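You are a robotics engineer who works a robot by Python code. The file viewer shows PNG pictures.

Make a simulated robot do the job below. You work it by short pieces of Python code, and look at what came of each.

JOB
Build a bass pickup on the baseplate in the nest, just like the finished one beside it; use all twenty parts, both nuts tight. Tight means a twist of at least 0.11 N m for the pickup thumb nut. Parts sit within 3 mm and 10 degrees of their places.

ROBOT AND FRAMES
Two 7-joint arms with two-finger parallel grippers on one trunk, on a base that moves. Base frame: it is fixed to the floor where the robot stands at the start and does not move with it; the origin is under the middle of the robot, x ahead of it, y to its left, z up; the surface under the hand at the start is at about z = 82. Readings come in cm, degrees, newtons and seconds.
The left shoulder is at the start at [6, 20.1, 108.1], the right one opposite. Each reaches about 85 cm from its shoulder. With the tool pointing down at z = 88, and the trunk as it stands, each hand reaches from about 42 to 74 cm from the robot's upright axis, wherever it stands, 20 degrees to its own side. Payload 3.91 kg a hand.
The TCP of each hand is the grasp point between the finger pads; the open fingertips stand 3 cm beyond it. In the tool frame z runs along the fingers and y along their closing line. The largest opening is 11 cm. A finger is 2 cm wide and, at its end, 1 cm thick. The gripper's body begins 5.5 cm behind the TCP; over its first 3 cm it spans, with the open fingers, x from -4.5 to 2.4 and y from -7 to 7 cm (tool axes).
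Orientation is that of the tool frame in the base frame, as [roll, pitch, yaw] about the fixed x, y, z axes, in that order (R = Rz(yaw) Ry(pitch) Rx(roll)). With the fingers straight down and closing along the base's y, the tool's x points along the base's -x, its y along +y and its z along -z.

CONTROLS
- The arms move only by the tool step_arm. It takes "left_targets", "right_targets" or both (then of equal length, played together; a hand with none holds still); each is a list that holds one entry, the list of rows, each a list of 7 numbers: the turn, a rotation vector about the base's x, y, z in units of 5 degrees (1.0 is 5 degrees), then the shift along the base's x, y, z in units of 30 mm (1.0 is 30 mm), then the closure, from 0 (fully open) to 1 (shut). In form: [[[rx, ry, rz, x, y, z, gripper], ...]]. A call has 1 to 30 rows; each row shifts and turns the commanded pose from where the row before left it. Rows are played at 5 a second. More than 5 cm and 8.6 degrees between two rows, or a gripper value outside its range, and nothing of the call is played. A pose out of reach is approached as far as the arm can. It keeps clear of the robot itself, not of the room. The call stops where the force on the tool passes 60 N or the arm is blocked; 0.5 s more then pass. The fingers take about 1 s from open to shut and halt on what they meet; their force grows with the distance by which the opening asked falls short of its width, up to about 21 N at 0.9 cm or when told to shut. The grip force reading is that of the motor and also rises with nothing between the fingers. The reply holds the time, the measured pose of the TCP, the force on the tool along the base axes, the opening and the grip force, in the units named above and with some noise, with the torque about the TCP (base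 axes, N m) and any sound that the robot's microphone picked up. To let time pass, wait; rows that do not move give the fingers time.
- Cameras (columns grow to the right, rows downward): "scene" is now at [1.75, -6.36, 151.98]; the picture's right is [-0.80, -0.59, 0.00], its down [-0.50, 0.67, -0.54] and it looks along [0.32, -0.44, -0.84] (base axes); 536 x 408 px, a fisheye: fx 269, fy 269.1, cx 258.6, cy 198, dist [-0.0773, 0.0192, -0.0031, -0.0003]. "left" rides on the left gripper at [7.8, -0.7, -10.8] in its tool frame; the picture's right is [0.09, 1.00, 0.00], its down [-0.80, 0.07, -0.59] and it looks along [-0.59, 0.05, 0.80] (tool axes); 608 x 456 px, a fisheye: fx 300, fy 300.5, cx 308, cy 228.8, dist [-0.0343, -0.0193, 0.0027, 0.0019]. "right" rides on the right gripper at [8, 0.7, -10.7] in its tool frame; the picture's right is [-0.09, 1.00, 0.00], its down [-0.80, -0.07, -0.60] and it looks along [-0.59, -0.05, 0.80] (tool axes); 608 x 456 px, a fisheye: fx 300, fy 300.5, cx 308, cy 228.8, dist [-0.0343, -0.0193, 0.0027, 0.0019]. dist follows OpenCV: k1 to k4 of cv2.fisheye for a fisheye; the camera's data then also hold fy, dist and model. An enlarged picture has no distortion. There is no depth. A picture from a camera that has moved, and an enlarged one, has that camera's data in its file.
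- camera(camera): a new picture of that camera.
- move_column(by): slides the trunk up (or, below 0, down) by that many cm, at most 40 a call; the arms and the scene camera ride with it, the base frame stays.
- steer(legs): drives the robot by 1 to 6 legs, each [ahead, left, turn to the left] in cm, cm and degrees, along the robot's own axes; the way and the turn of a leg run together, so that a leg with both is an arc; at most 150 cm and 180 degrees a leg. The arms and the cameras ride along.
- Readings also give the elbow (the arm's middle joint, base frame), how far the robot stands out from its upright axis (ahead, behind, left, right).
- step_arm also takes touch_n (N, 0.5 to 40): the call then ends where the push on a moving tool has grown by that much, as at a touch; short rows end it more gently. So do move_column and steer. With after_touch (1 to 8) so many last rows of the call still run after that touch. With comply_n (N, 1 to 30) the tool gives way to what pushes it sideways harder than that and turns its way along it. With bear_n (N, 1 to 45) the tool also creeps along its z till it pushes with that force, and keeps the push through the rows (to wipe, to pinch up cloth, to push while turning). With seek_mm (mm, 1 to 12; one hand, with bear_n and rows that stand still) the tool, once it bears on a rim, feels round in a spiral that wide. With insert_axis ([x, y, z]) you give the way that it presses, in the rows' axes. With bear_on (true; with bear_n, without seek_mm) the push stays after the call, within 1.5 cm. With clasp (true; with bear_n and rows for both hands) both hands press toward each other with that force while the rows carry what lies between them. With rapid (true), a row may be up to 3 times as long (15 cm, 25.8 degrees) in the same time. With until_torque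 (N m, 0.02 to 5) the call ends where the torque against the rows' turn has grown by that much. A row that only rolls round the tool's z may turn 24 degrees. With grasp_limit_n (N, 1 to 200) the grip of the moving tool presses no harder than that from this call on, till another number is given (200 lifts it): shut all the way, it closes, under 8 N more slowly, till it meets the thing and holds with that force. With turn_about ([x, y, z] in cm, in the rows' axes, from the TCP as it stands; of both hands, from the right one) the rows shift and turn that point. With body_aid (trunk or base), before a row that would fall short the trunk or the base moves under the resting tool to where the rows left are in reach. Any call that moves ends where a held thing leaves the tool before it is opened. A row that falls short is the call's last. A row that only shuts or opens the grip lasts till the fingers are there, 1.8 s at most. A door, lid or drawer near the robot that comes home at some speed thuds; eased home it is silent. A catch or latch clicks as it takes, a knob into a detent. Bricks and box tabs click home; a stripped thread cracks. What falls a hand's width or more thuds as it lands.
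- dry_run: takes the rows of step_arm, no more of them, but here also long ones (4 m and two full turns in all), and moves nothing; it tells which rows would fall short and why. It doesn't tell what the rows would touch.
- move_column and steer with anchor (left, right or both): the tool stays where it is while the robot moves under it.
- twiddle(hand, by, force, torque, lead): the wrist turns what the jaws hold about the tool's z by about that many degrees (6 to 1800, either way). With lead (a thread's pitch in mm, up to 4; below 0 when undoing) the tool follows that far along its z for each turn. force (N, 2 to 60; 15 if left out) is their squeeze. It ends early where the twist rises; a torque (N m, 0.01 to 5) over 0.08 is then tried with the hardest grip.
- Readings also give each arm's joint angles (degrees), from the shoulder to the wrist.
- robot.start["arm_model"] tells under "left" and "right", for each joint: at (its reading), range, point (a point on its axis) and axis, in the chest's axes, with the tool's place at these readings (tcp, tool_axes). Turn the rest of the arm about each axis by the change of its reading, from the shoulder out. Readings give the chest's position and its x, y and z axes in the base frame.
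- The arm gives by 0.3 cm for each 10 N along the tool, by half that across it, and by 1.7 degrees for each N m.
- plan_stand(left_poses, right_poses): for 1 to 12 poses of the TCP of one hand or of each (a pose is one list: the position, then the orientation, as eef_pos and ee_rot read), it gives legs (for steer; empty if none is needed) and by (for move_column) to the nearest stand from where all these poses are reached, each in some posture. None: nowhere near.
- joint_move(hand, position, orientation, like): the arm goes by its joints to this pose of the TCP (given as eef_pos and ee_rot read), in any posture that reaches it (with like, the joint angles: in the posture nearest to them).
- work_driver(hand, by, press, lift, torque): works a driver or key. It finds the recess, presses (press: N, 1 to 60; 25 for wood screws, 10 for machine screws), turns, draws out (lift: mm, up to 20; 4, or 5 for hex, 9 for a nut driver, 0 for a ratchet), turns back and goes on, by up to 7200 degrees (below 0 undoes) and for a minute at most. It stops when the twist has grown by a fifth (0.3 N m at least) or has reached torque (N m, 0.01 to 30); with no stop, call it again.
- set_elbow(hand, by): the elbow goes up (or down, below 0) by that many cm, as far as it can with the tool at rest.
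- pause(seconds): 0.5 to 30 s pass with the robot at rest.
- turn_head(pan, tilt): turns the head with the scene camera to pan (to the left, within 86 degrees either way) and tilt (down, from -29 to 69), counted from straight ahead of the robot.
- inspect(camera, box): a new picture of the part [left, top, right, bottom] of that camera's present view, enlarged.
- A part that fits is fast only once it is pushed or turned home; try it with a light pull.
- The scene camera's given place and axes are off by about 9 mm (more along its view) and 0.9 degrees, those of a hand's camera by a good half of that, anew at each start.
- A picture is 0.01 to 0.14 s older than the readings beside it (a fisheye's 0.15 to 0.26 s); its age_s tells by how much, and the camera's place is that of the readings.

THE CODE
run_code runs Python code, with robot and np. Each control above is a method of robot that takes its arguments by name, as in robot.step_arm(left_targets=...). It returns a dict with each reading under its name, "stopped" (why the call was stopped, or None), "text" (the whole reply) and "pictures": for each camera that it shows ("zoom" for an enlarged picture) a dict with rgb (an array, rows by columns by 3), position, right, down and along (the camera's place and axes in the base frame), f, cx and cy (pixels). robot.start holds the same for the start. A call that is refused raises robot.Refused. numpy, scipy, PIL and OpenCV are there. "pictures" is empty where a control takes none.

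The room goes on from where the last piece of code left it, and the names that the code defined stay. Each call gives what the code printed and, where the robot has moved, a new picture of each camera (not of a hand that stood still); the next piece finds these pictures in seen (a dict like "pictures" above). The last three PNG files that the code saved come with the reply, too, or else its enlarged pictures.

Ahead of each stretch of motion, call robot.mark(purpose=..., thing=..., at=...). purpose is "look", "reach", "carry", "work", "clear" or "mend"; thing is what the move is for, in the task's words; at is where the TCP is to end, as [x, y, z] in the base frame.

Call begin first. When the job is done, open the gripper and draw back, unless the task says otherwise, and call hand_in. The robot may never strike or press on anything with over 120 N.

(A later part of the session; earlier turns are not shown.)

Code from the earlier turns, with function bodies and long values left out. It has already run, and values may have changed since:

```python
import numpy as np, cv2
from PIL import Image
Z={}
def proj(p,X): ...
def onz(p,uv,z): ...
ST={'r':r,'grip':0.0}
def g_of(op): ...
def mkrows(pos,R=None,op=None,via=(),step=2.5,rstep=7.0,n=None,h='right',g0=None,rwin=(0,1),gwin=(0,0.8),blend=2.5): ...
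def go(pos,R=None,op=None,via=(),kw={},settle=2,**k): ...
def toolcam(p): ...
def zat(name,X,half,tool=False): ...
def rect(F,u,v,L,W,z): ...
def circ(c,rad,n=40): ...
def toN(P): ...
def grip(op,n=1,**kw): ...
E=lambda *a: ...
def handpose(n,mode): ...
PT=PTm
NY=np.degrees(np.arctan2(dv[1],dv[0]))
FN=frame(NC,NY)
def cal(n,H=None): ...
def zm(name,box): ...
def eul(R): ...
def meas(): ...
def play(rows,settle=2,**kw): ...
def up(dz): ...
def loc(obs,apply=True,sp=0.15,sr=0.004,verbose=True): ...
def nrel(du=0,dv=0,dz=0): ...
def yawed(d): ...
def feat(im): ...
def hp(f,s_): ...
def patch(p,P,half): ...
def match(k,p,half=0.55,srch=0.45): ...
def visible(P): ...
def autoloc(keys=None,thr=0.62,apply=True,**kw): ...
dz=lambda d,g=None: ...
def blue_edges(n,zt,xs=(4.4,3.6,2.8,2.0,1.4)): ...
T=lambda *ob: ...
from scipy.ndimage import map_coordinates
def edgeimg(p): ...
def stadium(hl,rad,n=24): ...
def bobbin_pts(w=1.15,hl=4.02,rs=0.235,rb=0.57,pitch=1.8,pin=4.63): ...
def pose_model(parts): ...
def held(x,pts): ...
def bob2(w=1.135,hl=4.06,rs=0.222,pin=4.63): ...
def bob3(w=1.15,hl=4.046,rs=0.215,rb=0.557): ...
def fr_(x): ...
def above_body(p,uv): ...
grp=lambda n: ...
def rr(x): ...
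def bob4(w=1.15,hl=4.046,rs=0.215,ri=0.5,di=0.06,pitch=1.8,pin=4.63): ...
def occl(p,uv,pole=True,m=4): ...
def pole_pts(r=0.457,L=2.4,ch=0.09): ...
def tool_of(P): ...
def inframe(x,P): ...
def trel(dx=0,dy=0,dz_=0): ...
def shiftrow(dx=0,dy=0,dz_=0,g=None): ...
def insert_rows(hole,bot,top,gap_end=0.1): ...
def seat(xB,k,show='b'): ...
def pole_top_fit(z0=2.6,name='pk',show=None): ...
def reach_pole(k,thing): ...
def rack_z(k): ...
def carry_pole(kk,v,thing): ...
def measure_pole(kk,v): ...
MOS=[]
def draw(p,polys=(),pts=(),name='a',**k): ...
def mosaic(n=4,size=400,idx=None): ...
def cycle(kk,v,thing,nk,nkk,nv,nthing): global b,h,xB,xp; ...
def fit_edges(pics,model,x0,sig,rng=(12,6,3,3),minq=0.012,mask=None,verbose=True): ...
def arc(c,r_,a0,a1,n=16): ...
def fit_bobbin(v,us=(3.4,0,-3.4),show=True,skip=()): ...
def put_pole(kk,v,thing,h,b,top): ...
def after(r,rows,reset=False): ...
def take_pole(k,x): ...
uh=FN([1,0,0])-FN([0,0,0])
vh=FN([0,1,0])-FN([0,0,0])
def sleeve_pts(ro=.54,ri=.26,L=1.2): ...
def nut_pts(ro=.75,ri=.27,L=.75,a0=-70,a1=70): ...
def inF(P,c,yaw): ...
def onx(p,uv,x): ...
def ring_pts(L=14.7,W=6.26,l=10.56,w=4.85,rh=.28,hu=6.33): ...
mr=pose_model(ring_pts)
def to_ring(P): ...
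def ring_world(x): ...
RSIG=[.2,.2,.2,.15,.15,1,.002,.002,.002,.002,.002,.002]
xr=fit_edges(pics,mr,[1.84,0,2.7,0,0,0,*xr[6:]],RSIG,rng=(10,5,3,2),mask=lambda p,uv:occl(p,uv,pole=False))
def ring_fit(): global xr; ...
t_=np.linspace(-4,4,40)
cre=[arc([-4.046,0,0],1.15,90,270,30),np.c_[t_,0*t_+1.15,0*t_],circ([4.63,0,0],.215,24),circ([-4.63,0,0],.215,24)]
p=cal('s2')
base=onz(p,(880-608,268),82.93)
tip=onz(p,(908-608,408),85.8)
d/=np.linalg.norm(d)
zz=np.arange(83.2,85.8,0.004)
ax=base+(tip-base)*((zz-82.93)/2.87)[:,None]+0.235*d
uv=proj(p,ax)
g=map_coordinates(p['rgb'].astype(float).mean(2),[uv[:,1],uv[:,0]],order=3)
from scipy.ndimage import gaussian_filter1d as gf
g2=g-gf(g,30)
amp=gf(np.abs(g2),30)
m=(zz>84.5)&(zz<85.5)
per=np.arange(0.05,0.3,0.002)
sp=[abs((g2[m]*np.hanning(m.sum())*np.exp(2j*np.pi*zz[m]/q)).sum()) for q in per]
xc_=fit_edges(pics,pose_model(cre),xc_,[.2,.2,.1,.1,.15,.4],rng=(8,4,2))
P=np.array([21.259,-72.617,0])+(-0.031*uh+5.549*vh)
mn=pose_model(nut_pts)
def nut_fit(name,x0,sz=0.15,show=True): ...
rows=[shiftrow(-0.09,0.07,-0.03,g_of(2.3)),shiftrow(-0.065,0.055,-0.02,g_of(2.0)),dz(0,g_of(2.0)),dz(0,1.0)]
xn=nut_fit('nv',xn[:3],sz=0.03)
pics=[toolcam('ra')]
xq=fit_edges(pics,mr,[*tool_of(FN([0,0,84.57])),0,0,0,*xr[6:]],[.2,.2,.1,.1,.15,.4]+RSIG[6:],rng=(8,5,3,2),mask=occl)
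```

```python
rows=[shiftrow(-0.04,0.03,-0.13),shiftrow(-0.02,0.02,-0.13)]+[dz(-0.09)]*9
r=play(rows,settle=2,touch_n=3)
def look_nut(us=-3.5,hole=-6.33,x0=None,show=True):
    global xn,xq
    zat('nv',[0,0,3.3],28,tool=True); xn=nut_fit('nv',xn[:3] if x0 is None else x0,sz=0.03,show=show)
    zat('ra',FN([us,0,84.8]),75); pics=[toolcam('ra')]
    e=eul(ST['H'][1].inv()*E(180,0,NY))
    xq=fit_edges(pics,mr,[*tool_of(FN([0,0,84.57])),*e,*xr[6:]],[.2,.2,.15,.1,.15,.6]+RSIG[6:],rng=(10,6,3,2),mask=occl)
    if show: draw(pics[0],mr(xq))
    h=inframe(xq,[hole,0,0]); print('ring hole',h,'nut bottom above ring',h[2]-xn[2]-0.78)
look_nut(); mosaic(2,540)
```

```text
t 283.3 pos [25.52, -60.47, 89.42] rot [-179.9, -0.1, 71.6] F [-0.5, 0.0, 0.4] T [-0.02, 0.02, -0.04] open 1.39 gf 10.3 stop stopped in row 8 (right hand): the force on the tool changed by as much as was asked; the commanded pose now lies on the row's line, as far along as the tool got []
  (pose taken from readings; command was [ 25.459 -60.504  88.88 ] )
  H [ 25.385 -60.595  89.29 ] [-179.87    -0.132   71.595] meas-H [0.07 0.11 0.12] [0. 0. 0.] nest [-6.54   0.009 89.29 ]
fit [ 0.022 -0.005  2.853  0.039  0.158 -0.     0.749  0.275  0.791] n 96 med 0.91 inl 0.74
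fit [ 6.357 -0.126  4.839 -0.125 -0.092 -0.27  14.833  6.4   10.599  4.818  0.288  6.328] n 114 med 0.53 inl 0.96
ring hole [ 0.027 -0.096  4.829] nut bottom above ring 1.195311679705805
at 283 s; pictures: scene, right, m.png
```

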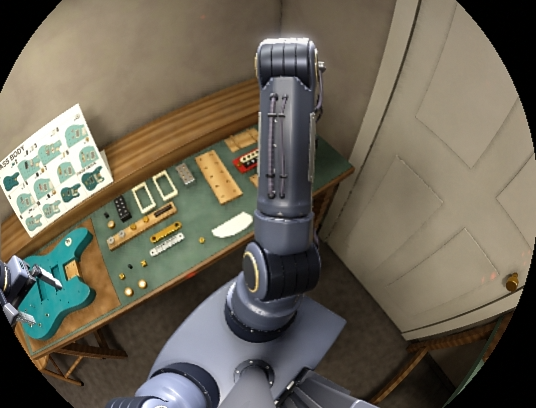

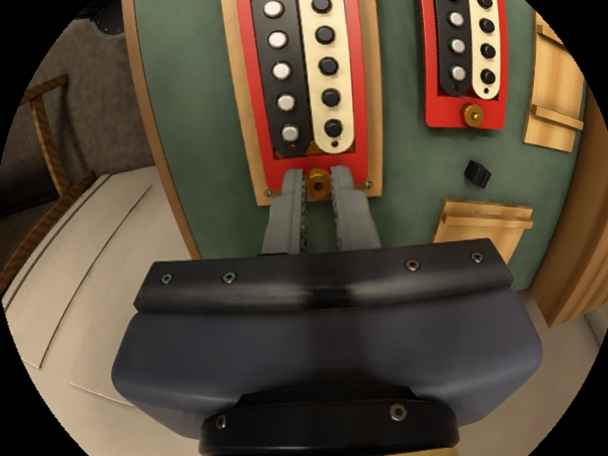

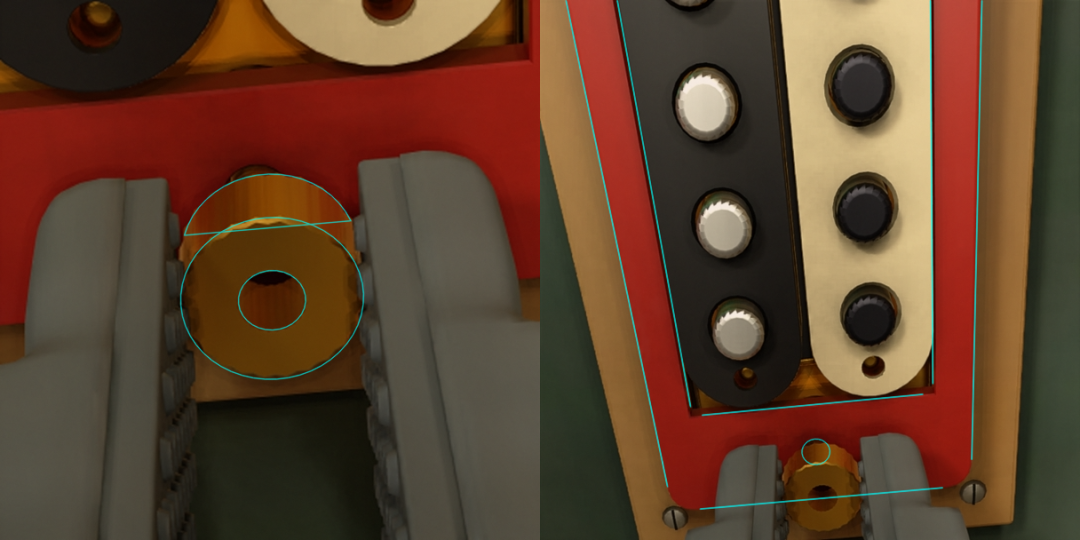

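```python
rows=[shiftrow(0,-0.05,0.02),shiftrow(0,-0.03,0.0),dz(0)]+[dz(-0.06)]*8
r=play(rows,settle=2,touch_n=3)
look_nut(); mosaic(2,540)
```

```text
t 285.4 pos [25.41, -60.33, 89.49] rot [-179.9, -0.1, 71.6] F [-1.0, 0.0, -0.6] T [0.0, 0.02, 0.01] open 1.42 gf 9.8 stop stopped in row 8 (right hand): the force on the tool changed by as much as was asked; the commanded pose now lies on the row's line, as far along as the tool got []
  (pose taken from readings; command was [ 25.309 -60.57   88.83 ] )
  H [ 25.433 -60.518  89.289] [-179.873   -0.067   71.602] meas-H [0.07 0.11 0.12] [0. 0. 0.] nest [-6.451  0.029 89.289]
fit [ 0.008 -0.003  2.847 -0.045  0.257 -0.     0.749  0.275  0.814] n 92 med 0.8 inl 0.71
fit [ 6.346  0.003  4.793 -0.122 -0.039 -0.26  14.833  6.4   10.599  4.818  0.288  6.328] n 113 med 0.54 inl 0.95
ring hole [0.016 0.032 4.789] nut bottom above ring 1.1620969626098023
at 285 s; pictures: scene, m.png
```

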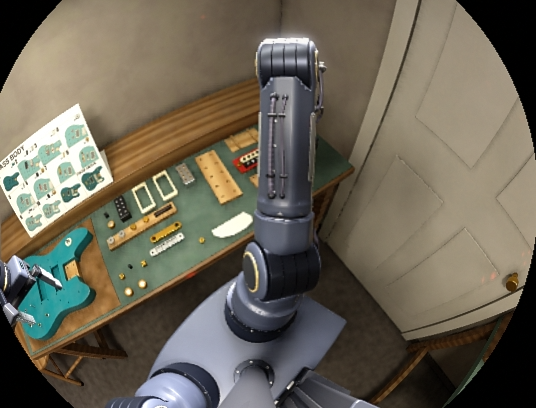

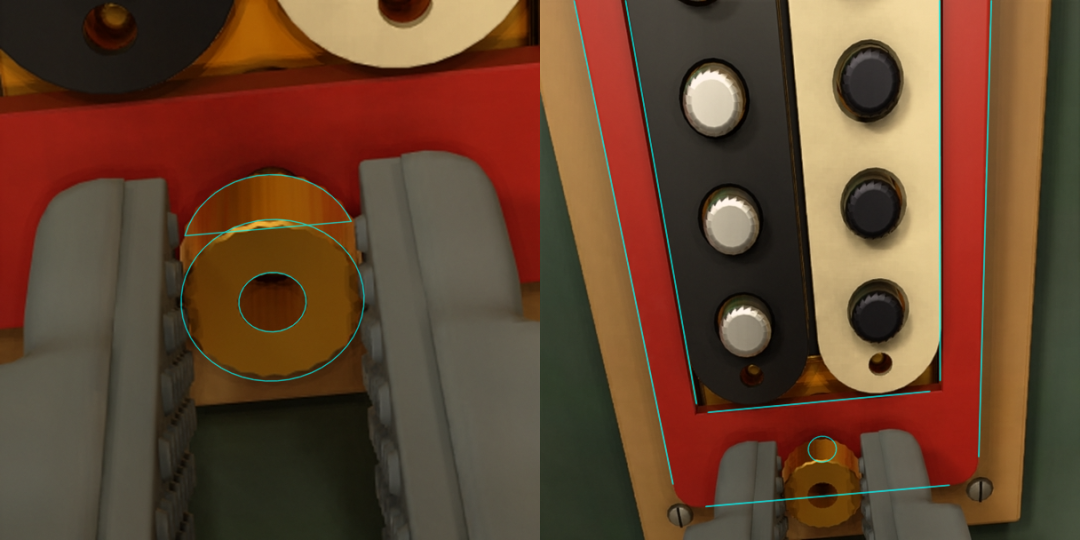

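```python
print([l for l in ST['r']['text'].split('\n') if 'allow' in l or 'right_joint' in l])
robot.mark(purpose='work',thing='first thumb nut',at=FN([-6.33,0,88.2]).tolist())
rows=[[0,0,0,0,0,0,1.0]]*2+[[0,0,-3.0,0,0,0,1.0]]*8
d_=robot.dry_run(right_targets=[rows]); print(d_['text'])
if 'every row' in d_['text']:
    r=robot.step_arm(right_targets=[rows+[[0,0,0,0,0,0,1.0]]*2],bear_n=3); after(r,rows,reset=True); print(r['text'][r['text'].find('right_eef_pos'):])
    zat('nv',[0,0,3.3],45,tool=True); draw(toolcam('nv')); mosaic(1,540)
```

```text
['right_joint angles: [35.9, 29.6, -37.0, 93.3, 13.4, 44.3, 34.0]', "right joints allow a turn about the tool's z of: [170.0, -250.0]"]
every row is in reach
t 288.2 pos [25.43, -60.33, 88.93] rot [-179.9, 0.1, -48.7] F [1.74, 1.44, 1.23] T [0.04, -0.09, 0.01] open 1.42 gf 10.6 stop None []
  (pose taken from readings; command was [ 25.433 -60.518  89.289] )
  H [ 25.34  -60.448  88.821] [-179.907    0.162  -48.698] meas-H [0.07 0.11 0.12] [0. 0. 0.] nest [-6.414 -0.081 88.821]
right_eef_pos: [25.43, -60.33, 88.93]
right_ee_rot: [-179.9, 0.1, -48.7]
right_contact_force: [1.4, 1.2, 1.9]
right_mean force: [1.74, 1.44, 1.23]
right_ft_torque: [0.04, -0.09, 0.01]
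right_opening: 1.42
right_grip_force: 10.6
right_joint angles: [20.8, 41.2, -64.1, 93.4, 40.2, 50.7, 135.1]
right_elbow: [26.87, -36.34, 129.23]
right joints allow a turn about the tool's z of: [50.0, -360.0]
trunk travel left (down, up): [-52.5, 6.5]
robot x, y, heading: [-0.07, -0.08, 0.3]
stands out: [40.9, 28.7, 37.8, 69.3]
chest position: [0.14, -0.04, 108.09]
chest axes: [[1.0, 0.0, -0.0015], [0.0, 1.0, 0.0005], [0.0015, -0.0005, 1.0]]
head pan, tilt: [-53.6, 56.9]
at 288 s; pictures: scene, right, m.png
```

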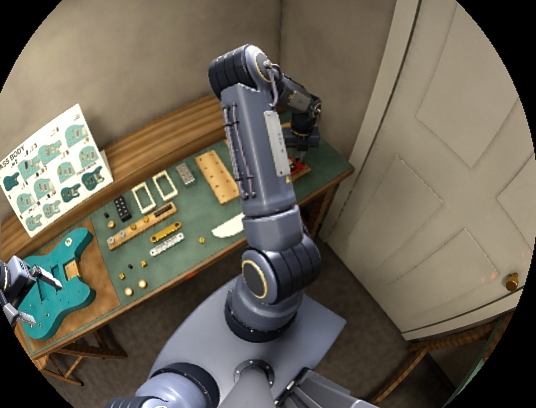

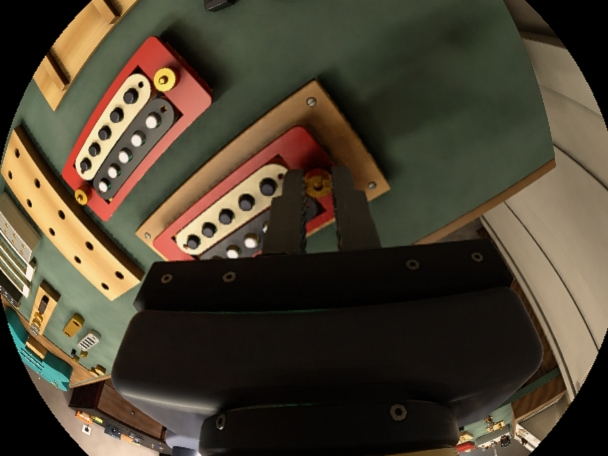

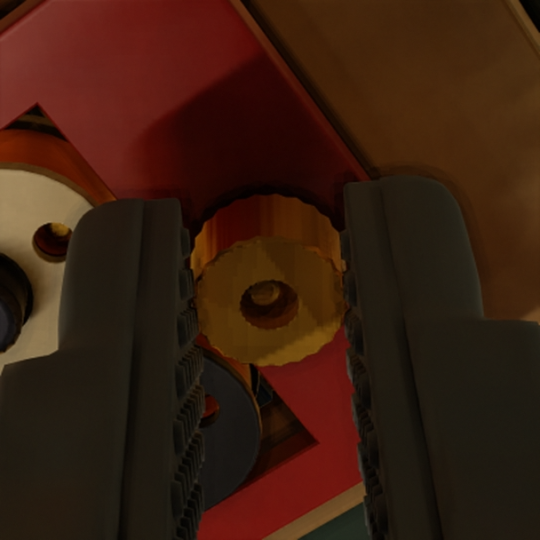

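```python
def ring_here(show=True):
    global xq
    c=tool_of(FN([0,0,84.57])); e=eul(ST['H'][1].inv()*E(180,0,NY))
    tc=toolcam('now'); pts=np.vstack(mr([*c,*e,*xr[6:]])); uv=proj(tc,pts); ok=occl('now',uv)&(uv[:,1]>5)
    uv=uv[ok]; lo=uv.min(0)-12; hi=uv.max(0)+12; half=max(hi-lo)/2; m=(lo+hi)/2
    zm('ra',[max(0,m[0]-half),max(0,m[1]-half),min(607,m[0]+half),min(455,m[1]+half)]); pics=[toolcam('ra')]
    xq=fit_edges(pics,mr,[*c,*e,*xr[6:]],[.2,.2,.15,.1,.1,.6]+RSIG[6:],rng=(10,6,3,2),mask=occl)
    if show: draw(pics[0],mr(xq))
def look_nut(hole=-6.33,x0=None,show=True,sz=0.05):
    global xn
    zat('nv',[0,0,3.3],28,tool=True); xn=nut_fit('nv',xn[:3] if x0 is None else x0,sz=sz,show=show)
    ring_here(show); h=inframe(xq,[hole,0,0]); print('ring hole',h,'nut bottom above ring',h[2]-xn[2]-0.78)
look_nut(); mosaic(2,540)
```

```text
fit [ 0.006 -0.006  2.842  0.006  0.338  0.     0.749  0.275  0.822] n 87 med 1.0 inl 0.67
fit [  -3.177   -5.426    4.276   -0.095   -0.161 -120.765   14.833    6.4     10.599    4.818    0.288    6.328] n 117 med 0.53 inl 0.93
ring hole [0.061 0.013 4.258] nut bottom above ring 0.6365025792492307
at 288 s; pictures: m.png
```

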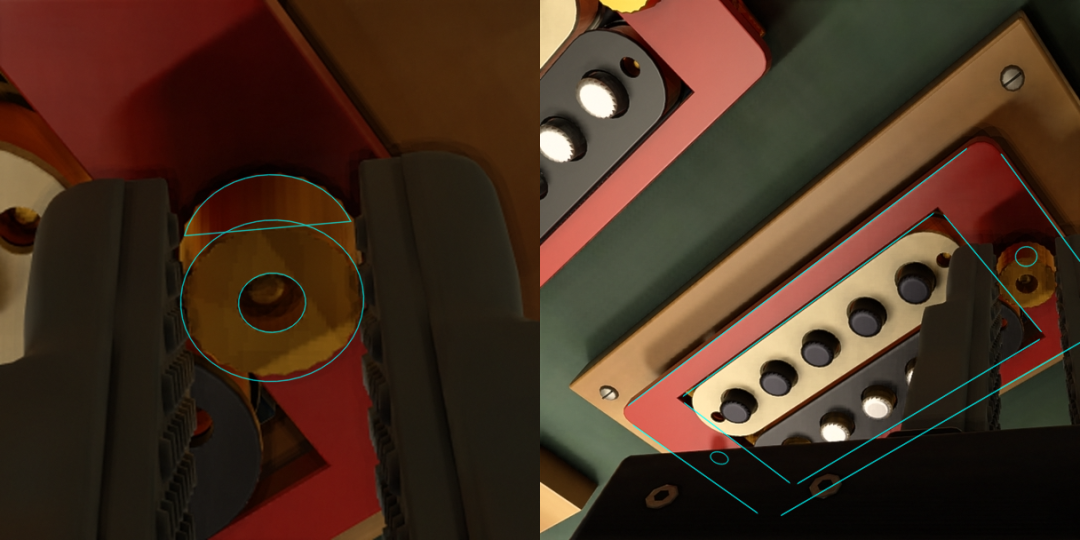

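```python
def tw(by,lead,torque=0.15,force=15):
    r=robot.twiddle(hand='right',by=by,force=force,torque=torque,lead=lead); after(r,[],reset=True); ST['grip']=g_of(r['right_opening'])
    t=r['text']; print(t[t.find('head pan'):]); print([l for l in t.split('\n') if 'allow' in l or 'right_joint' in l]); return r
r=tw(360,0.9)
look_nut(sz=0.3); mosaic(2,540)
```

```text
t 311.4 pos [25.45, -60.23, 88.71] rot [179.9, 0.3, -48.3] F [-0.47, -0.12, 0.07] T [-0.02, 0.01, 0.04] open 2.29 gf 0.1 stop None []
  (pose taken from readings; command was [ 25.34  -60.448  88.821] )
  H [ 25.418 -60.396  88.559] [179.884   0.293 -48.34 ] meas-H [0.07 0.11 0.12] [0. 0. 0.] nest [-6.34  -0.023 88.559]
head pan, tilt: [-53.6, 56.9]
fingers rolled: 360.0
strokes: 3
['right_joint angles: [21.2, 40.9, -62.9, 93.4, 39.1, 50.1, 135.7]']
fit [ 0.02   0.038  3.053  0.034 -0.006 -0.     0.749  0.274  0.771] n 96 med 0.71 inl 0.83
fit [  -3.091   -5.319    3.987   -0.322   -0.036 -120.243   14.833    6.4     10.599    4.818    0.288    6.328] n 123 med 0.54 inl 0.82
ring hole [0.097 0.149 3.983] nut bottom above ring 0.14979809985314785
at 311 s; pictures: scene, right, m.png
```

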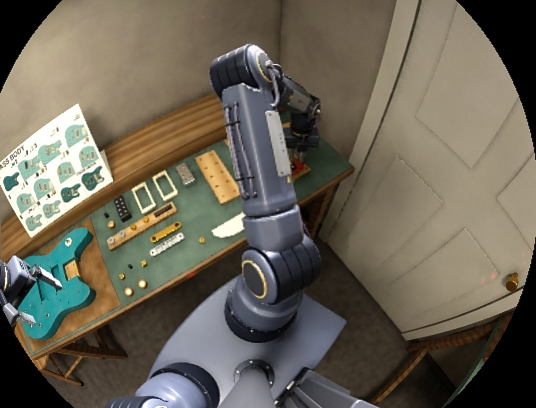

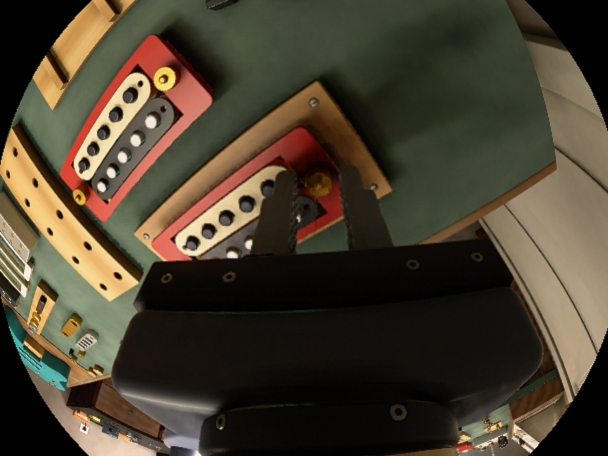

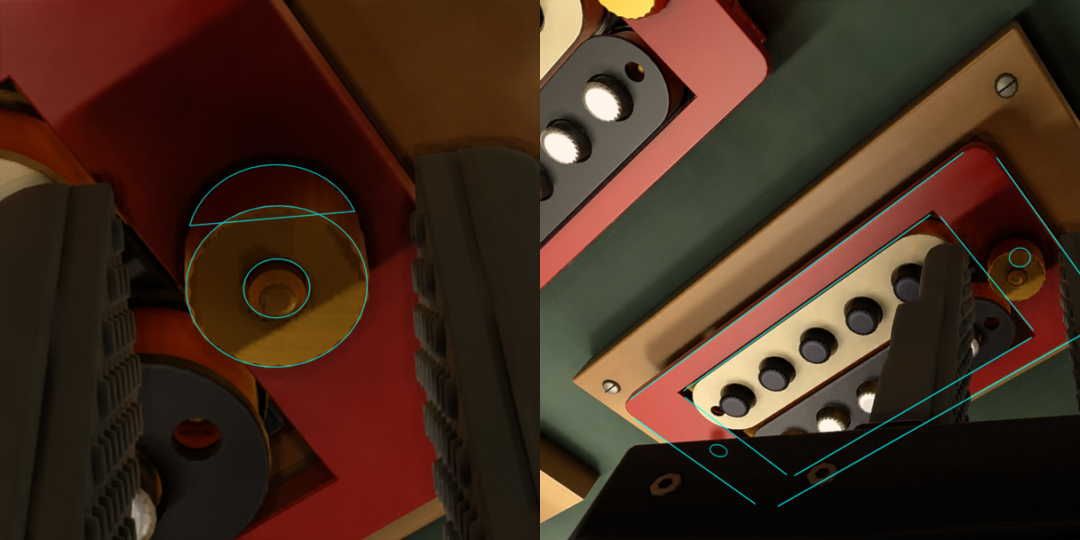

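```python
def bright(p,g=0.5): p=dict(p); p['rgb']=(255*(p['rgb']/255.)**g).astype(np.uint8); return p
zat('nw',[0,0,3.2],17,tool=True); draw(bright(toolcam('nw')))
zat('nx',FN([-4.4,0.8,84.9]),45)
cre2=[arc([-4.046,0,0],1.15,90,270,30),np.c_[t_,0*t_+1.15,0*t_],circ([-4.63,0,0],.215,24),circ([4.63,0,0],.215,24),arc([4.046,0,0],1.15,-20,90,20)]
e=eul(ST['H'][1].inv()*E(180,0,NY)); zat('ny',FN([1.5,1.2,84.9]),55); pics=[toolcam('nx'),toolcam('ny')]
xc_=fit_edges(pics,pose_model(cre2),[*tool_of(FN([0,1.17,84.85])),*e],[.2,.2,.15,.1,.1,.6],rng=(14,8,4,2),mask=occl)
print('stud from cream',inframe(xc_,[-6.37,-1.22,0]))
draw(bright(pics[0]),pose_model(cre2)(xc_),col=(255,0,0)); zat('nz',PT['mstL']-[0,0,.5],20); draw(bright(toolcam('nz'),0.8)); mosaic(3,540)
```

```text
fit [  -2.062   -6.047    3.81    -0.309   -0.057 -120.115] n 108 med 0.27 inl 1.0
stud from cream [0.078 0.076 3.81 ]
at 311 s; pictures: m.png
```

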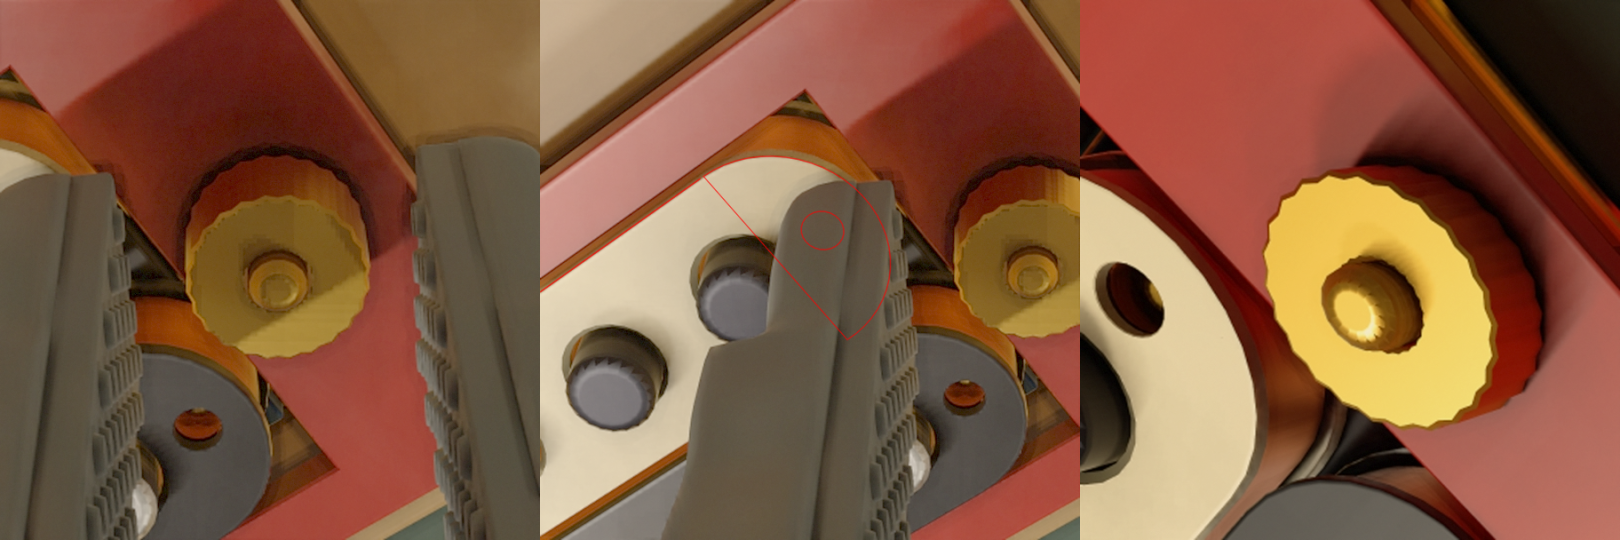

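```python
r=play([shiftrow(0.02,0.02,-0.15),shiftrow(0.01,0.02,-0.13)],settle=1)
r=tw(480,2.5,torque=0.15)
zat('nw',[0,0,3.0],17,tool=True); draw(bright(toolcam('nw'))); zat('nx',[0,0,3.0],70,tool=True); draw(bright(toolcam('nx'),.7)); mosaic(2,540)
```

```text
t 312.1 pos [25.32, -60.44, 88.38] rot [179.8, 0.3, -48.3] F [0.3, 0.0, 0.0] T [0.0, -0.03, -0.01] open 2.29 gf 0.0 stop None []
  H [ 25.408 -60.445  88.279] [179.884   0.293 -48.34 ] meas-H [-0.093 -0.012  0.096] [0.016 0.105 0.007] nest [-6.39  -0.017 88.279]
t 346.8 pos [25.45, -60.33, 88.25] rot [-179.9, 0.6, 11.2] F [0.46, 0.28, 0.07] T [-0.02, 0.03, -0.02] open 2.29 gf 0.1 stop None []
  (pose taken from readings; command was [ 25.408 -60.445  88.279] )
  H [ 25.402 -60.511  88.13 ] [-179.897    0.653   11.234] meas-H [0.07 0.11 0.12] [0. 0. 0.] nest [-6.455 -0.001 88.13 ]
head pan, tilt: [-53.6, 56.9]
fingers rolled: 480.0
strokes: 4
['right_joint angles: [28.8, 35.0, -48.8, 93.3, 25.0, 44.9, 86.1]']
at 347 s; pictures: scene, right, m.png
```

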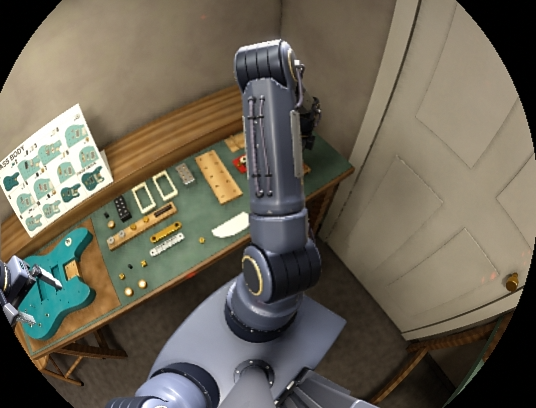

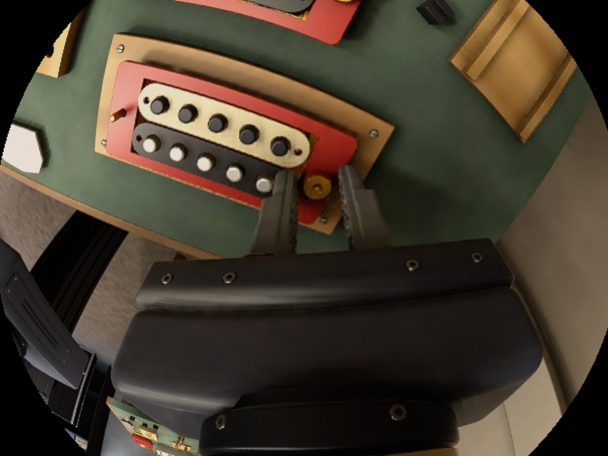

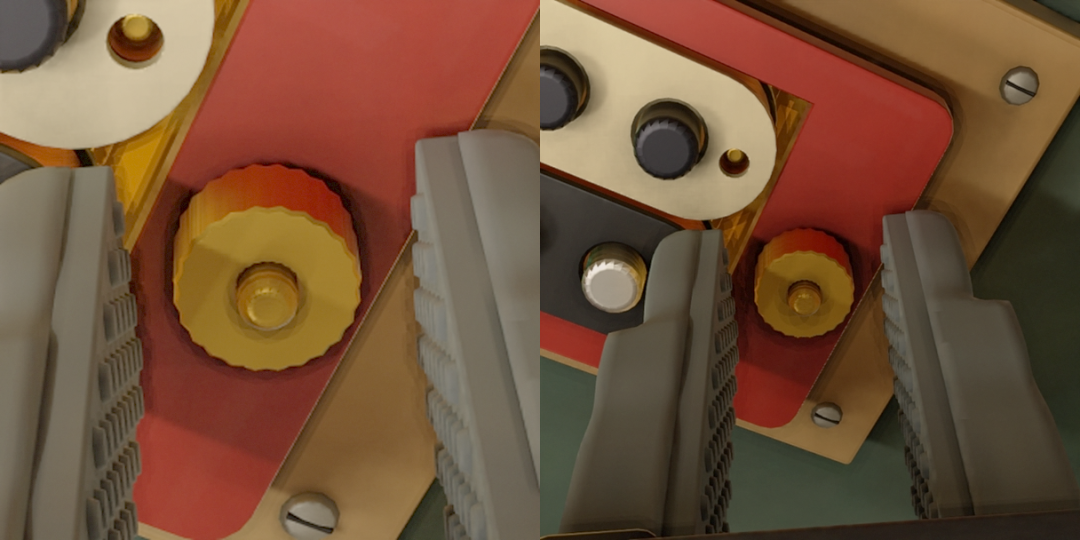

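```python
def cream_here(show=True):
    e=eul(ST['H'][1].inv()*E(180,0,NY)); names=[]
    for i,u in enumerate((-3.5,0,3.5)):
        if proj(cal('now'),FN([u,1.2,84.9]))[0][1]<250: zat('cb%d'%i,FN([u,1.2,84.9]),48); names.append('cb%d'%i)
    pics=[toolcam(n) for n in names]
    m=pose_model([arc([-4.046,0,0],1.15,90,260,30),np.c_[t_,0*t_+1.15,0*t_],circ([-4.63,0,0],.215,24),circ([4.63,0,0],.215,24),arc([4.046,0,0],1.15,-80,90,30)])
    x=fit_edges(pics,m,[*tool_of(FN([0,1.17,84.85])),*e],[.2,.2,.15,.1,.1,.6],rng=(14,8,4,2),mask=occl)
    if show: draw(pics[0],m(x),col=(255,0,0))
    return x
xc_=cream_here(); print('stud from cream',inframe(xc_,[-6.37,-1.22,0]))
zat('nv',[0,0,3.1],22,tool=True); xn=nut_fit('nv',[-0.05,-0.03,2.85],sz=0.3); print('nut top above bobbin top',xc_[2]-xn[2])
# the model's nut, for comparison
print('model nut top',T(('b1d',(398,332)),('modelR',(402,381)),('P1model',(490,191)))[0][2]-PT['hcR'][2],'stud',PT['mstR'][2]-PT['hcR'][2])
mosaic(2,540)
```

```text
fit [  4.268  -4.949   3.319  -0.608   0.222 -60.499] n 172 med 0.25 inl 0.99
stud from cream [ 0.069 -0.005  3.357]
fit [ 0.074 -0.051  2.645  0.     0.008 -0.     0.749  0.274  0.776] n 95 med 0.57 inl 0.86
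nut top above bobbin top 0.6735565441768139
model nut top 0.5614960633313899 stud 0.8254676263955929
at 347 s; pictures: m.png
```

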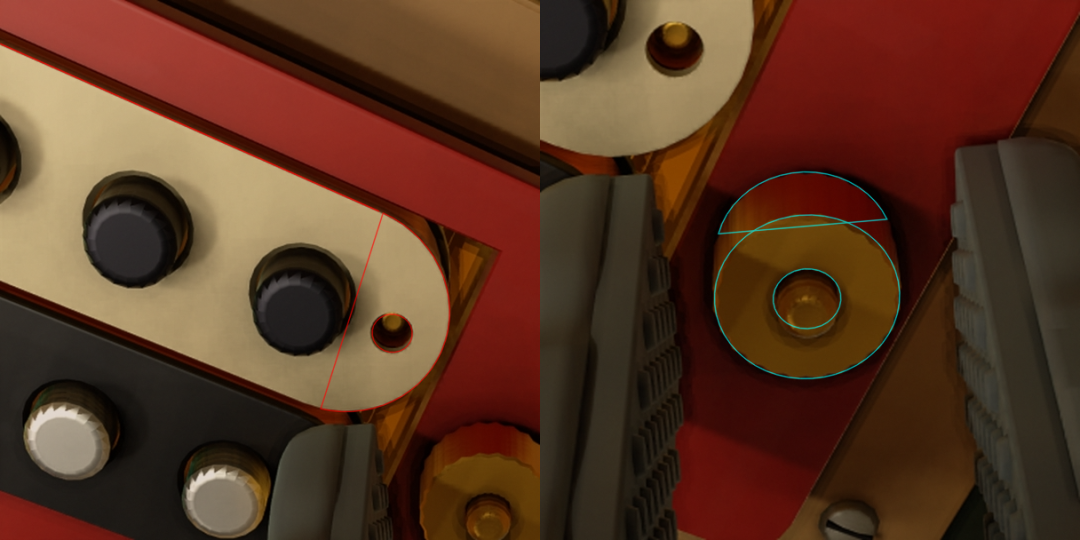

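```python
r=play([shiftrow(0.02,-0.01,0.11),shiftrow(0.02,-0.01,0.1)],settle=1)
r=tw(960,0.9,torque=0.15)
xc_=cream_here(); st_=inframe(xc_,[-6.37,-1.22,0]); print('stud from cream',st_)
zat('nv',[0,0,3.1],22,tool=True); xn=nut_fit('nv',[st_[0],st_[1],st_[2]-0.55],sz=0.3); print('nut top above bobbin top',st_[2]-xn[2]); mosaic(2,540)
```

```text
t 347.6 pos [25.6, -60.37, 88.58] rot [-179.9, 0.6, 11.2] F [0.1, 1.2, 0.3] T [-0.01, 0.01, 0.02] open 2.29 gf 0.0 stop None []
  H [ 25.438 -60.484  88.34 ] [-179.897    0.653   11.234] meas-H [0.154 0.1   0.178] [-0.004 -0.047  0.014] nest [-6.418  0.024 88.34 ]
t 412.5 pos [25.6, -60.35, 88.47] rot [-179.7, 1.1, 26.9] F [0.17, -0.16, -0.08] T [-0.05, -0.05, 0.04] open 2.38 gf 0.1 stop it turns too hard, or the strokes slip, at about 0.12 N m []
  (pose taken from readings; command was [ 25.438 -60.484  88.34 ] )
  H [ 25.517 -60.414  88.288] [-179.726    1.091   26.952] meas-H [0.07 0.11 0.12] [0. 0. 0.] nest [-6.326  0.077 88.288]
head pan, tilt: [-53.6, 56.9]
fingers rolled: 873.0
strokes: 8
stopped: it turns too hard, or the strokes slip, at about 0.12 N m
['right_joint angles: [30.3, 33.6, -45.4, 93.4, 20.8, 44.1, 73.8]']
fit [  5.298  -3.598   3.416  -0.954   0.577 -44.761] n 171 med 0.25 inl 1.0
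stud from cream [-0.083  0.021  3.501]
fit [-0.02  -0.004  2.863 -0.092  0.088 -0.     0.749  0.275  0.787] n 95 med 0.58 inl 0.87
nut top above bobbin top 0.6376878935380819
at 413 s; pictures: scene, right, m.png
```

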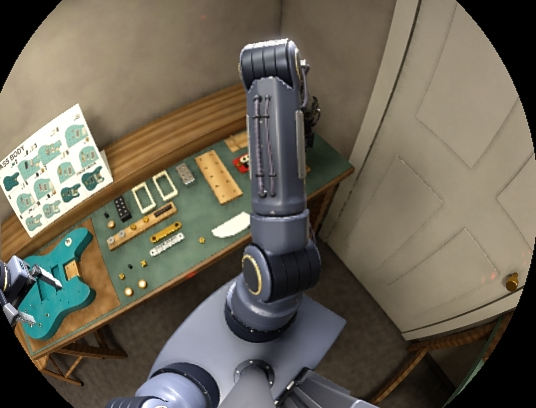

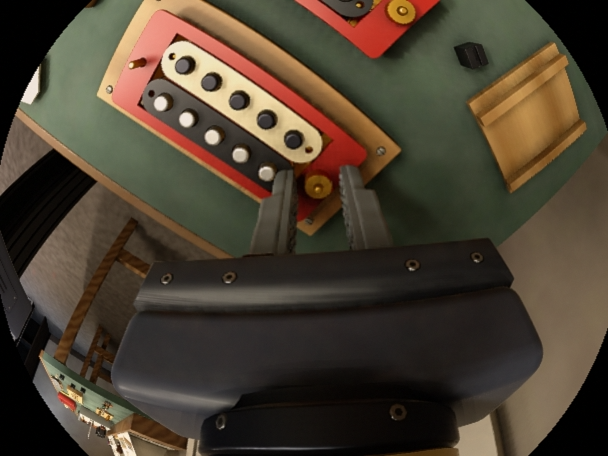

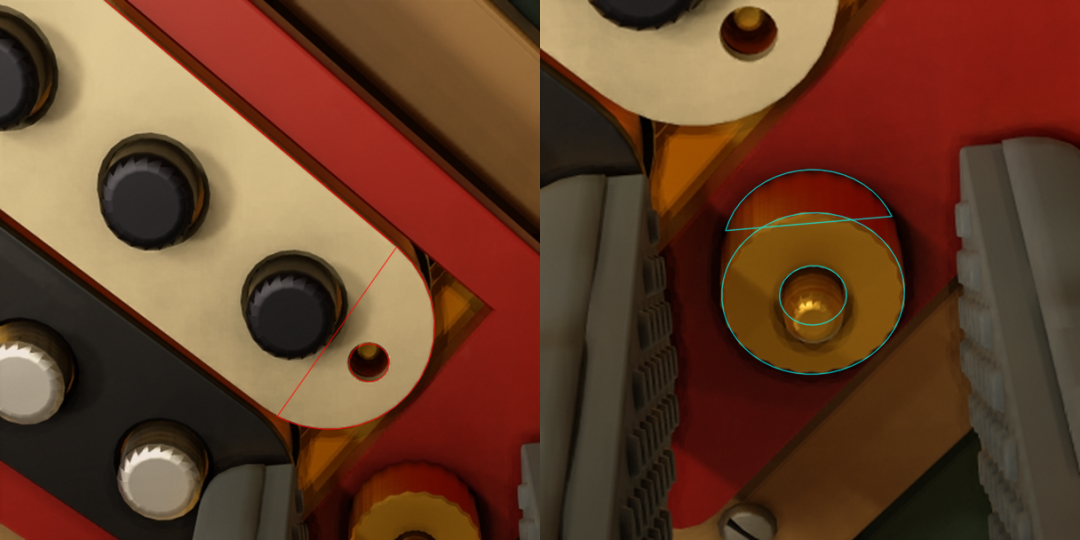

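```python
yaw=eul(ST['H'][1])[2]
rows=mkrows(trel(-0.02,0,-0.06),yaw,n=2)
r=play(rows,settle=1,grasp_limit_n=200)
r=tw(120,0.9,torque=0.16,force=21)
zat('nw',[0,0,3.0],17,tool=True); draw(bright(toolcam('nw'),.7)); zat('nx',FN([-3,0,84.8]),90); draw(toolcam('nx')); mosaic(2,540)
```

```text
t 413.3 pos [25.57, -60.37, 88.48] rot [-180.0, 0.0, 26.9] F [0.8, -0.5, -0.4] T [0.01, -0.03, -0.01] open 2.38 gf 0.0 stop None []
  H [ 25.5   -60.423  88.228] [180.      0.     26.952] meas-H [0.123 0.11  0.189] [ 0.007 -0.022 -0.073] nest [-6.341  0.063 88.228]
t 427.2 pos [25.42, -60.28, 88.34] rot [179.9, -0.1, 26.8] F [1.06, -0.34, -0.17] T [0.01, 0.02, 0.02] open 2.28 gf 0.1 stop None []
  (pose taken from readings; command was [ 25.5   -60.423  88.228] )
  H [ 25.362 -60.338  88.179] [179.851  -0.082  26.823] meas-H [0.07 0.11 0.12] [0. 0. 0.] nest [-6.303 -0.094 88.179]
head pan, tilt: [-53.6, 56.9]
fingers rolled: 120.0
strokes: 3
['right_joint angles: [31.4, 32.9, -44.4, 94.1, 21.7, 43.5, 72.6]']
at 427 s; pictures: scene, m.png
```

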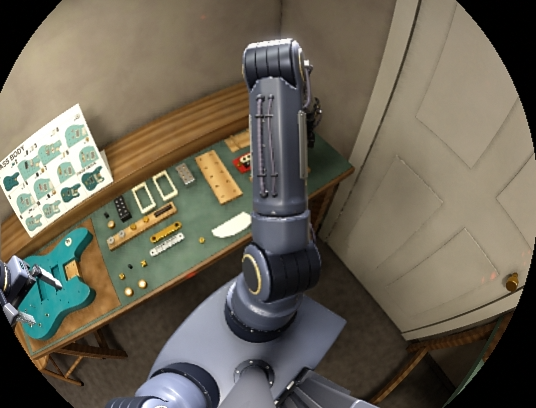

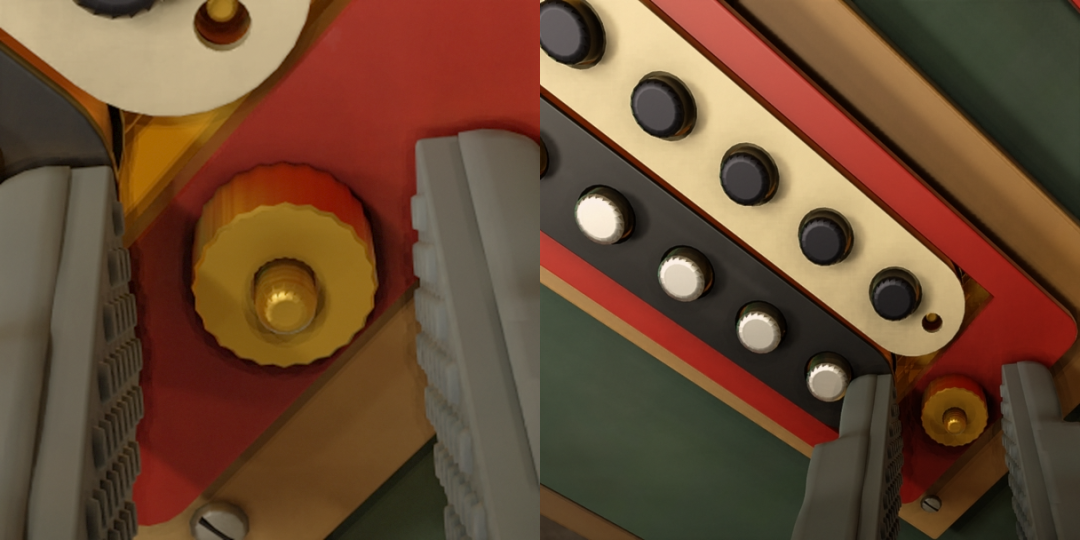

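```python
def tz(n=4):
    L=[]
    for i in range(n):
        r=robot.step_arm(right_targets=[[[0,0,0,0,0,0,ST['grip']]]]); L.append(r['right_ft_torque']+r['right_contact_force'])
    ST['r']=r; L=np.array(L); print('torque z',L[:,2],'mean',L.mean(0)); return L[:,2].mean()
r=play([shiftrow(0.02,0.05,-0.02)]+[dz(0,1.0)],settle=2)
zat('nw0',[0,0,3.0],17,tool=True)
rows=[[0,0,-0.5,0,0,0,1.0]]*12
r=play(rows,settle=0,until_torque=0.16)
print(r['text'][r['text'].find('head pan'):]); t1=tz(3)
zat('nw1',[0,0,3.0],17,tool=True); draw(bright(toolcam('nw0'),.7)); draw(bright(toolcam('nw1'),.7)); mosaic(2,608)
```

```text
t 428.5 pos [25.68, -60.29, 88.31] rot [-180.0, -0.1, 26.7] F [-0.04, -0.02, 0.05] T [0.0, 0.02, -0.03] open 1.4 gf 21.1 stop None []
  H [ 25.402 -60.374  88.159] [179.851  -0.082  26.823] meas-H [0.172 0.083 0.136] [ 0.074  0.045 -0.105] nest [-6.324 -0.045 88.159]
t 433.1 pos [25.71, -60.33, 88.31] rot [179.7, 0.0, -2.8] F [1.3, -2.0, -0.3] T [-0.01, -0.03, 0.15] open 1.39 gf 21.4 stop None []
  H [ 25.402 -60.374  88.159] [179.851  -0.082  -3.177] meas-H [0.218 0.047 0.106] [-0.155  0.143  0.427] nest [-6.324 -0.045 88.159]
head pan, tilt: [-53.6, 56.9]
torque z [0.1  0.08 0.1 ] mean [-0.053 -0.027  0.093  1.3   -2.733 -0.433]
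at 434 s; pictures: scene, right, m.png
```

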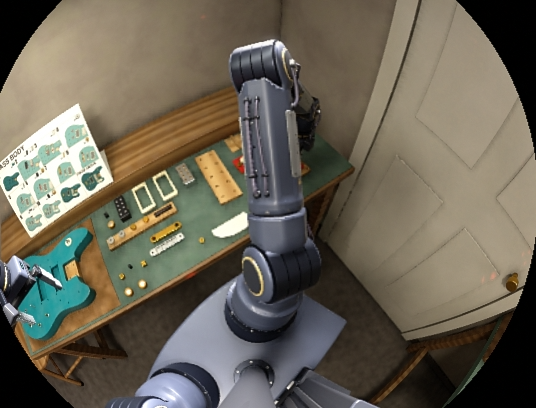

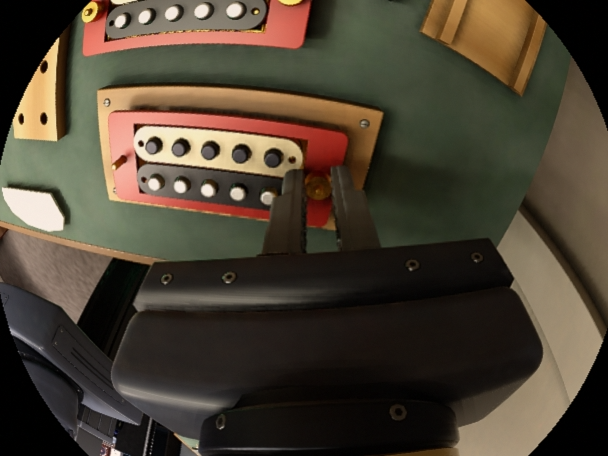

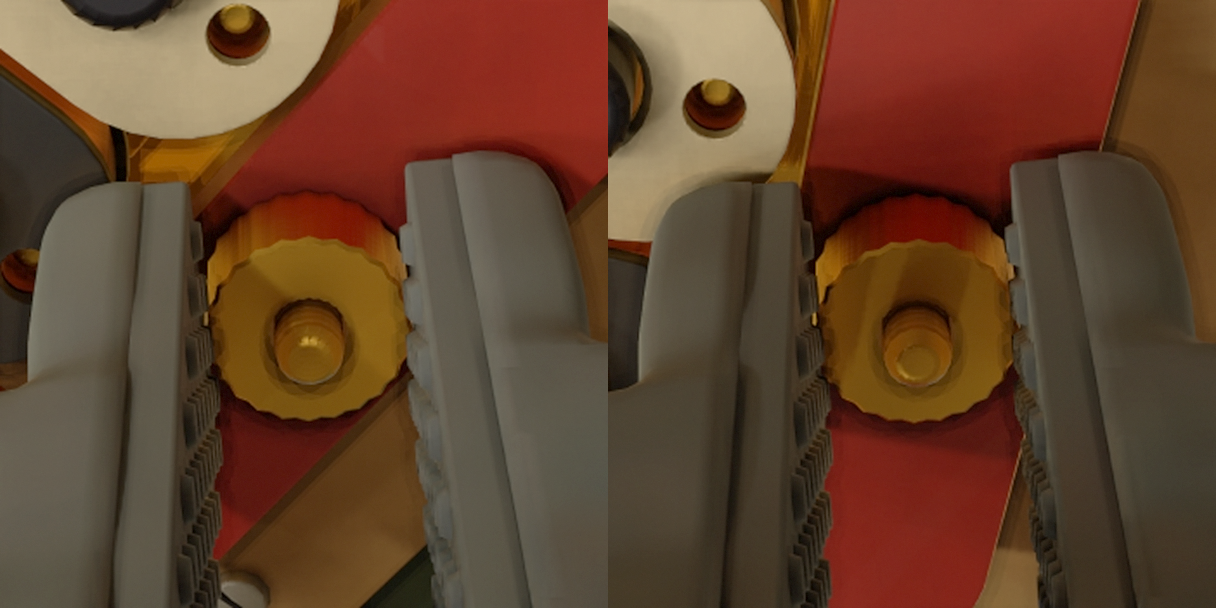

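```python
MOS.clear()
p1=zat('nw1',[0,0,3.0],22,tool=True); a1=toolcam('nw1')['rgb'].copy()
robot.mark(purpose='work',thing='first thumb nut',at=[float(v) for v in ST['H'][0]])
rows=[[0,0,-0.4,0,0,0,1.0]]*4
r=robot.step_arm(right_targets=[rows],until_torque=0.12); after(r,rows)
print(r['stopped'], r['right_ft_torque'], r['text'][-300:])
zat('nw2',[0,0,3.0],22,tool=True); a2=toolcam('nw2')['rgb'].copy()
Image.fromarray(np.hstack([a1,a2])).save('m.png')
```

```text
t 435.5 pos [25.67, -60.33, 88.31] rot [180.0, 0.0, -11.2] F [0.1, -3.4, -0.7] T [-0.05, -0.02, 0.09] open 1.39 gf 21.1 stop None []
  H [ 25.402 -60.374  88.159] [179.851  -0.082 -11.177] meas-H [0.208 0.044 0.185] [ 0.108  0.101 -0.022] nest [-6.324 -0.045 88.159]
None [-0.05, -0.02, 0.09] out the tool's z of: [90.0, -340.0]
trunk travel left (down, up): [-52.5, 6.5]
robot x, y, heading: [-0.07, -0.08, 0.3]
stands out: [40.9, 28.7, 37.8, 66.2]
chest position: [0.13, -0.09, 108.09]
chest axes: [[1.0, 0.0, -0.0014], [0.0, 1.0, 0.001], [0.0014, -0.001, 1.0]]
head pan, tilt: [-53.6, 56.9]
at 436 s; pictures: scene, right, m.png
```

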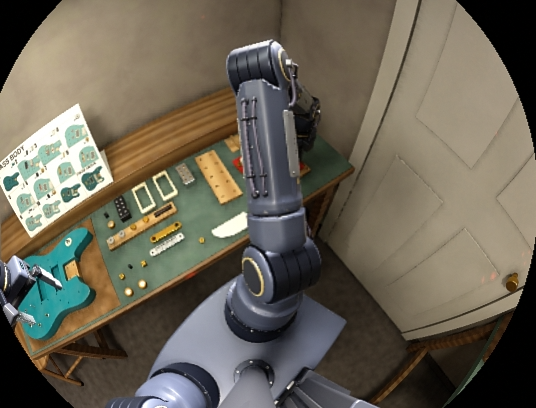

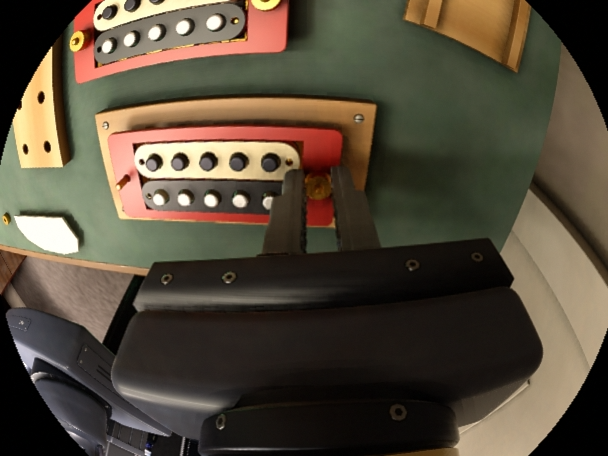

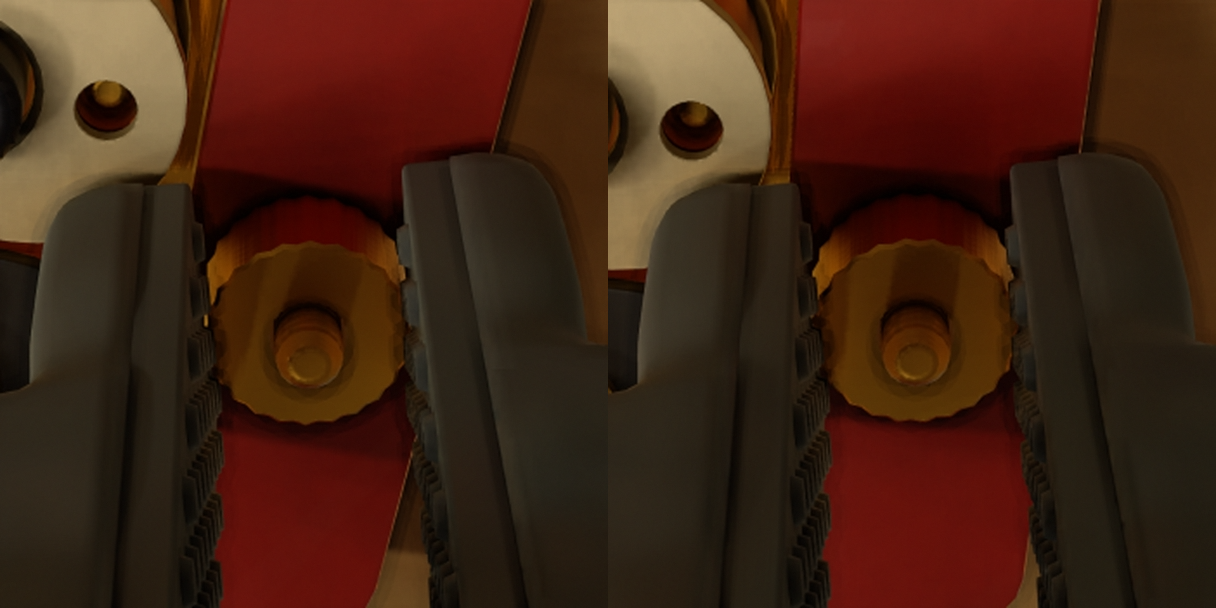

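```python
def unwrap_nut(name,x0):
    x=nut_fit(name,x0,sz=0.15,show=False); p=toolcam(name)
    th=np.radians(np.arange(0,360,0.5)); rr=np.linspace(0.6,0.85,60)
    P=np.array([[x[0]+r_*np.cos(t),x[1]+r_*np.sin(t),x[2]] for r_ in rr for t in th])
    uv=proj(p,P).reshape(len(rr),len(th),2).astype(np.float32)
    im=cv2.remap(p['rgb'],uv[...,0],uv[...,1],cv2.INTER_LINEAR)
    print(x[:3]); return im
u1=unwrap_nut('nw1',[0,0,2.85]); u2=unwrap_nut('nw2',[0,0,2.85])
im=np.vstack([u1,u2]).astype(float); im=np.clip(im*2.2,0,255).astype(np.uint8)
Image.fromarray(cv2.resize(im,None,fx=2,fy=4,interpolation=cv2.INTER_CUBIC)).save('m.png')
```

```text
fit [-0.131 -0.005  2.913  0.065 -0.155  0.     0.749  0.275  0.768] n 97 med 0.56 inl 0.82
[-0.131 -0.005  2.913]
fit [-0.095 -0.011  2.885  0.031 -0.176  0.     0.749  0.275  0.76 ] n 97 med 0.53 inl 0.72
[-0.095 -0.011  2.885]
at 436 s; pictures: m.png
```

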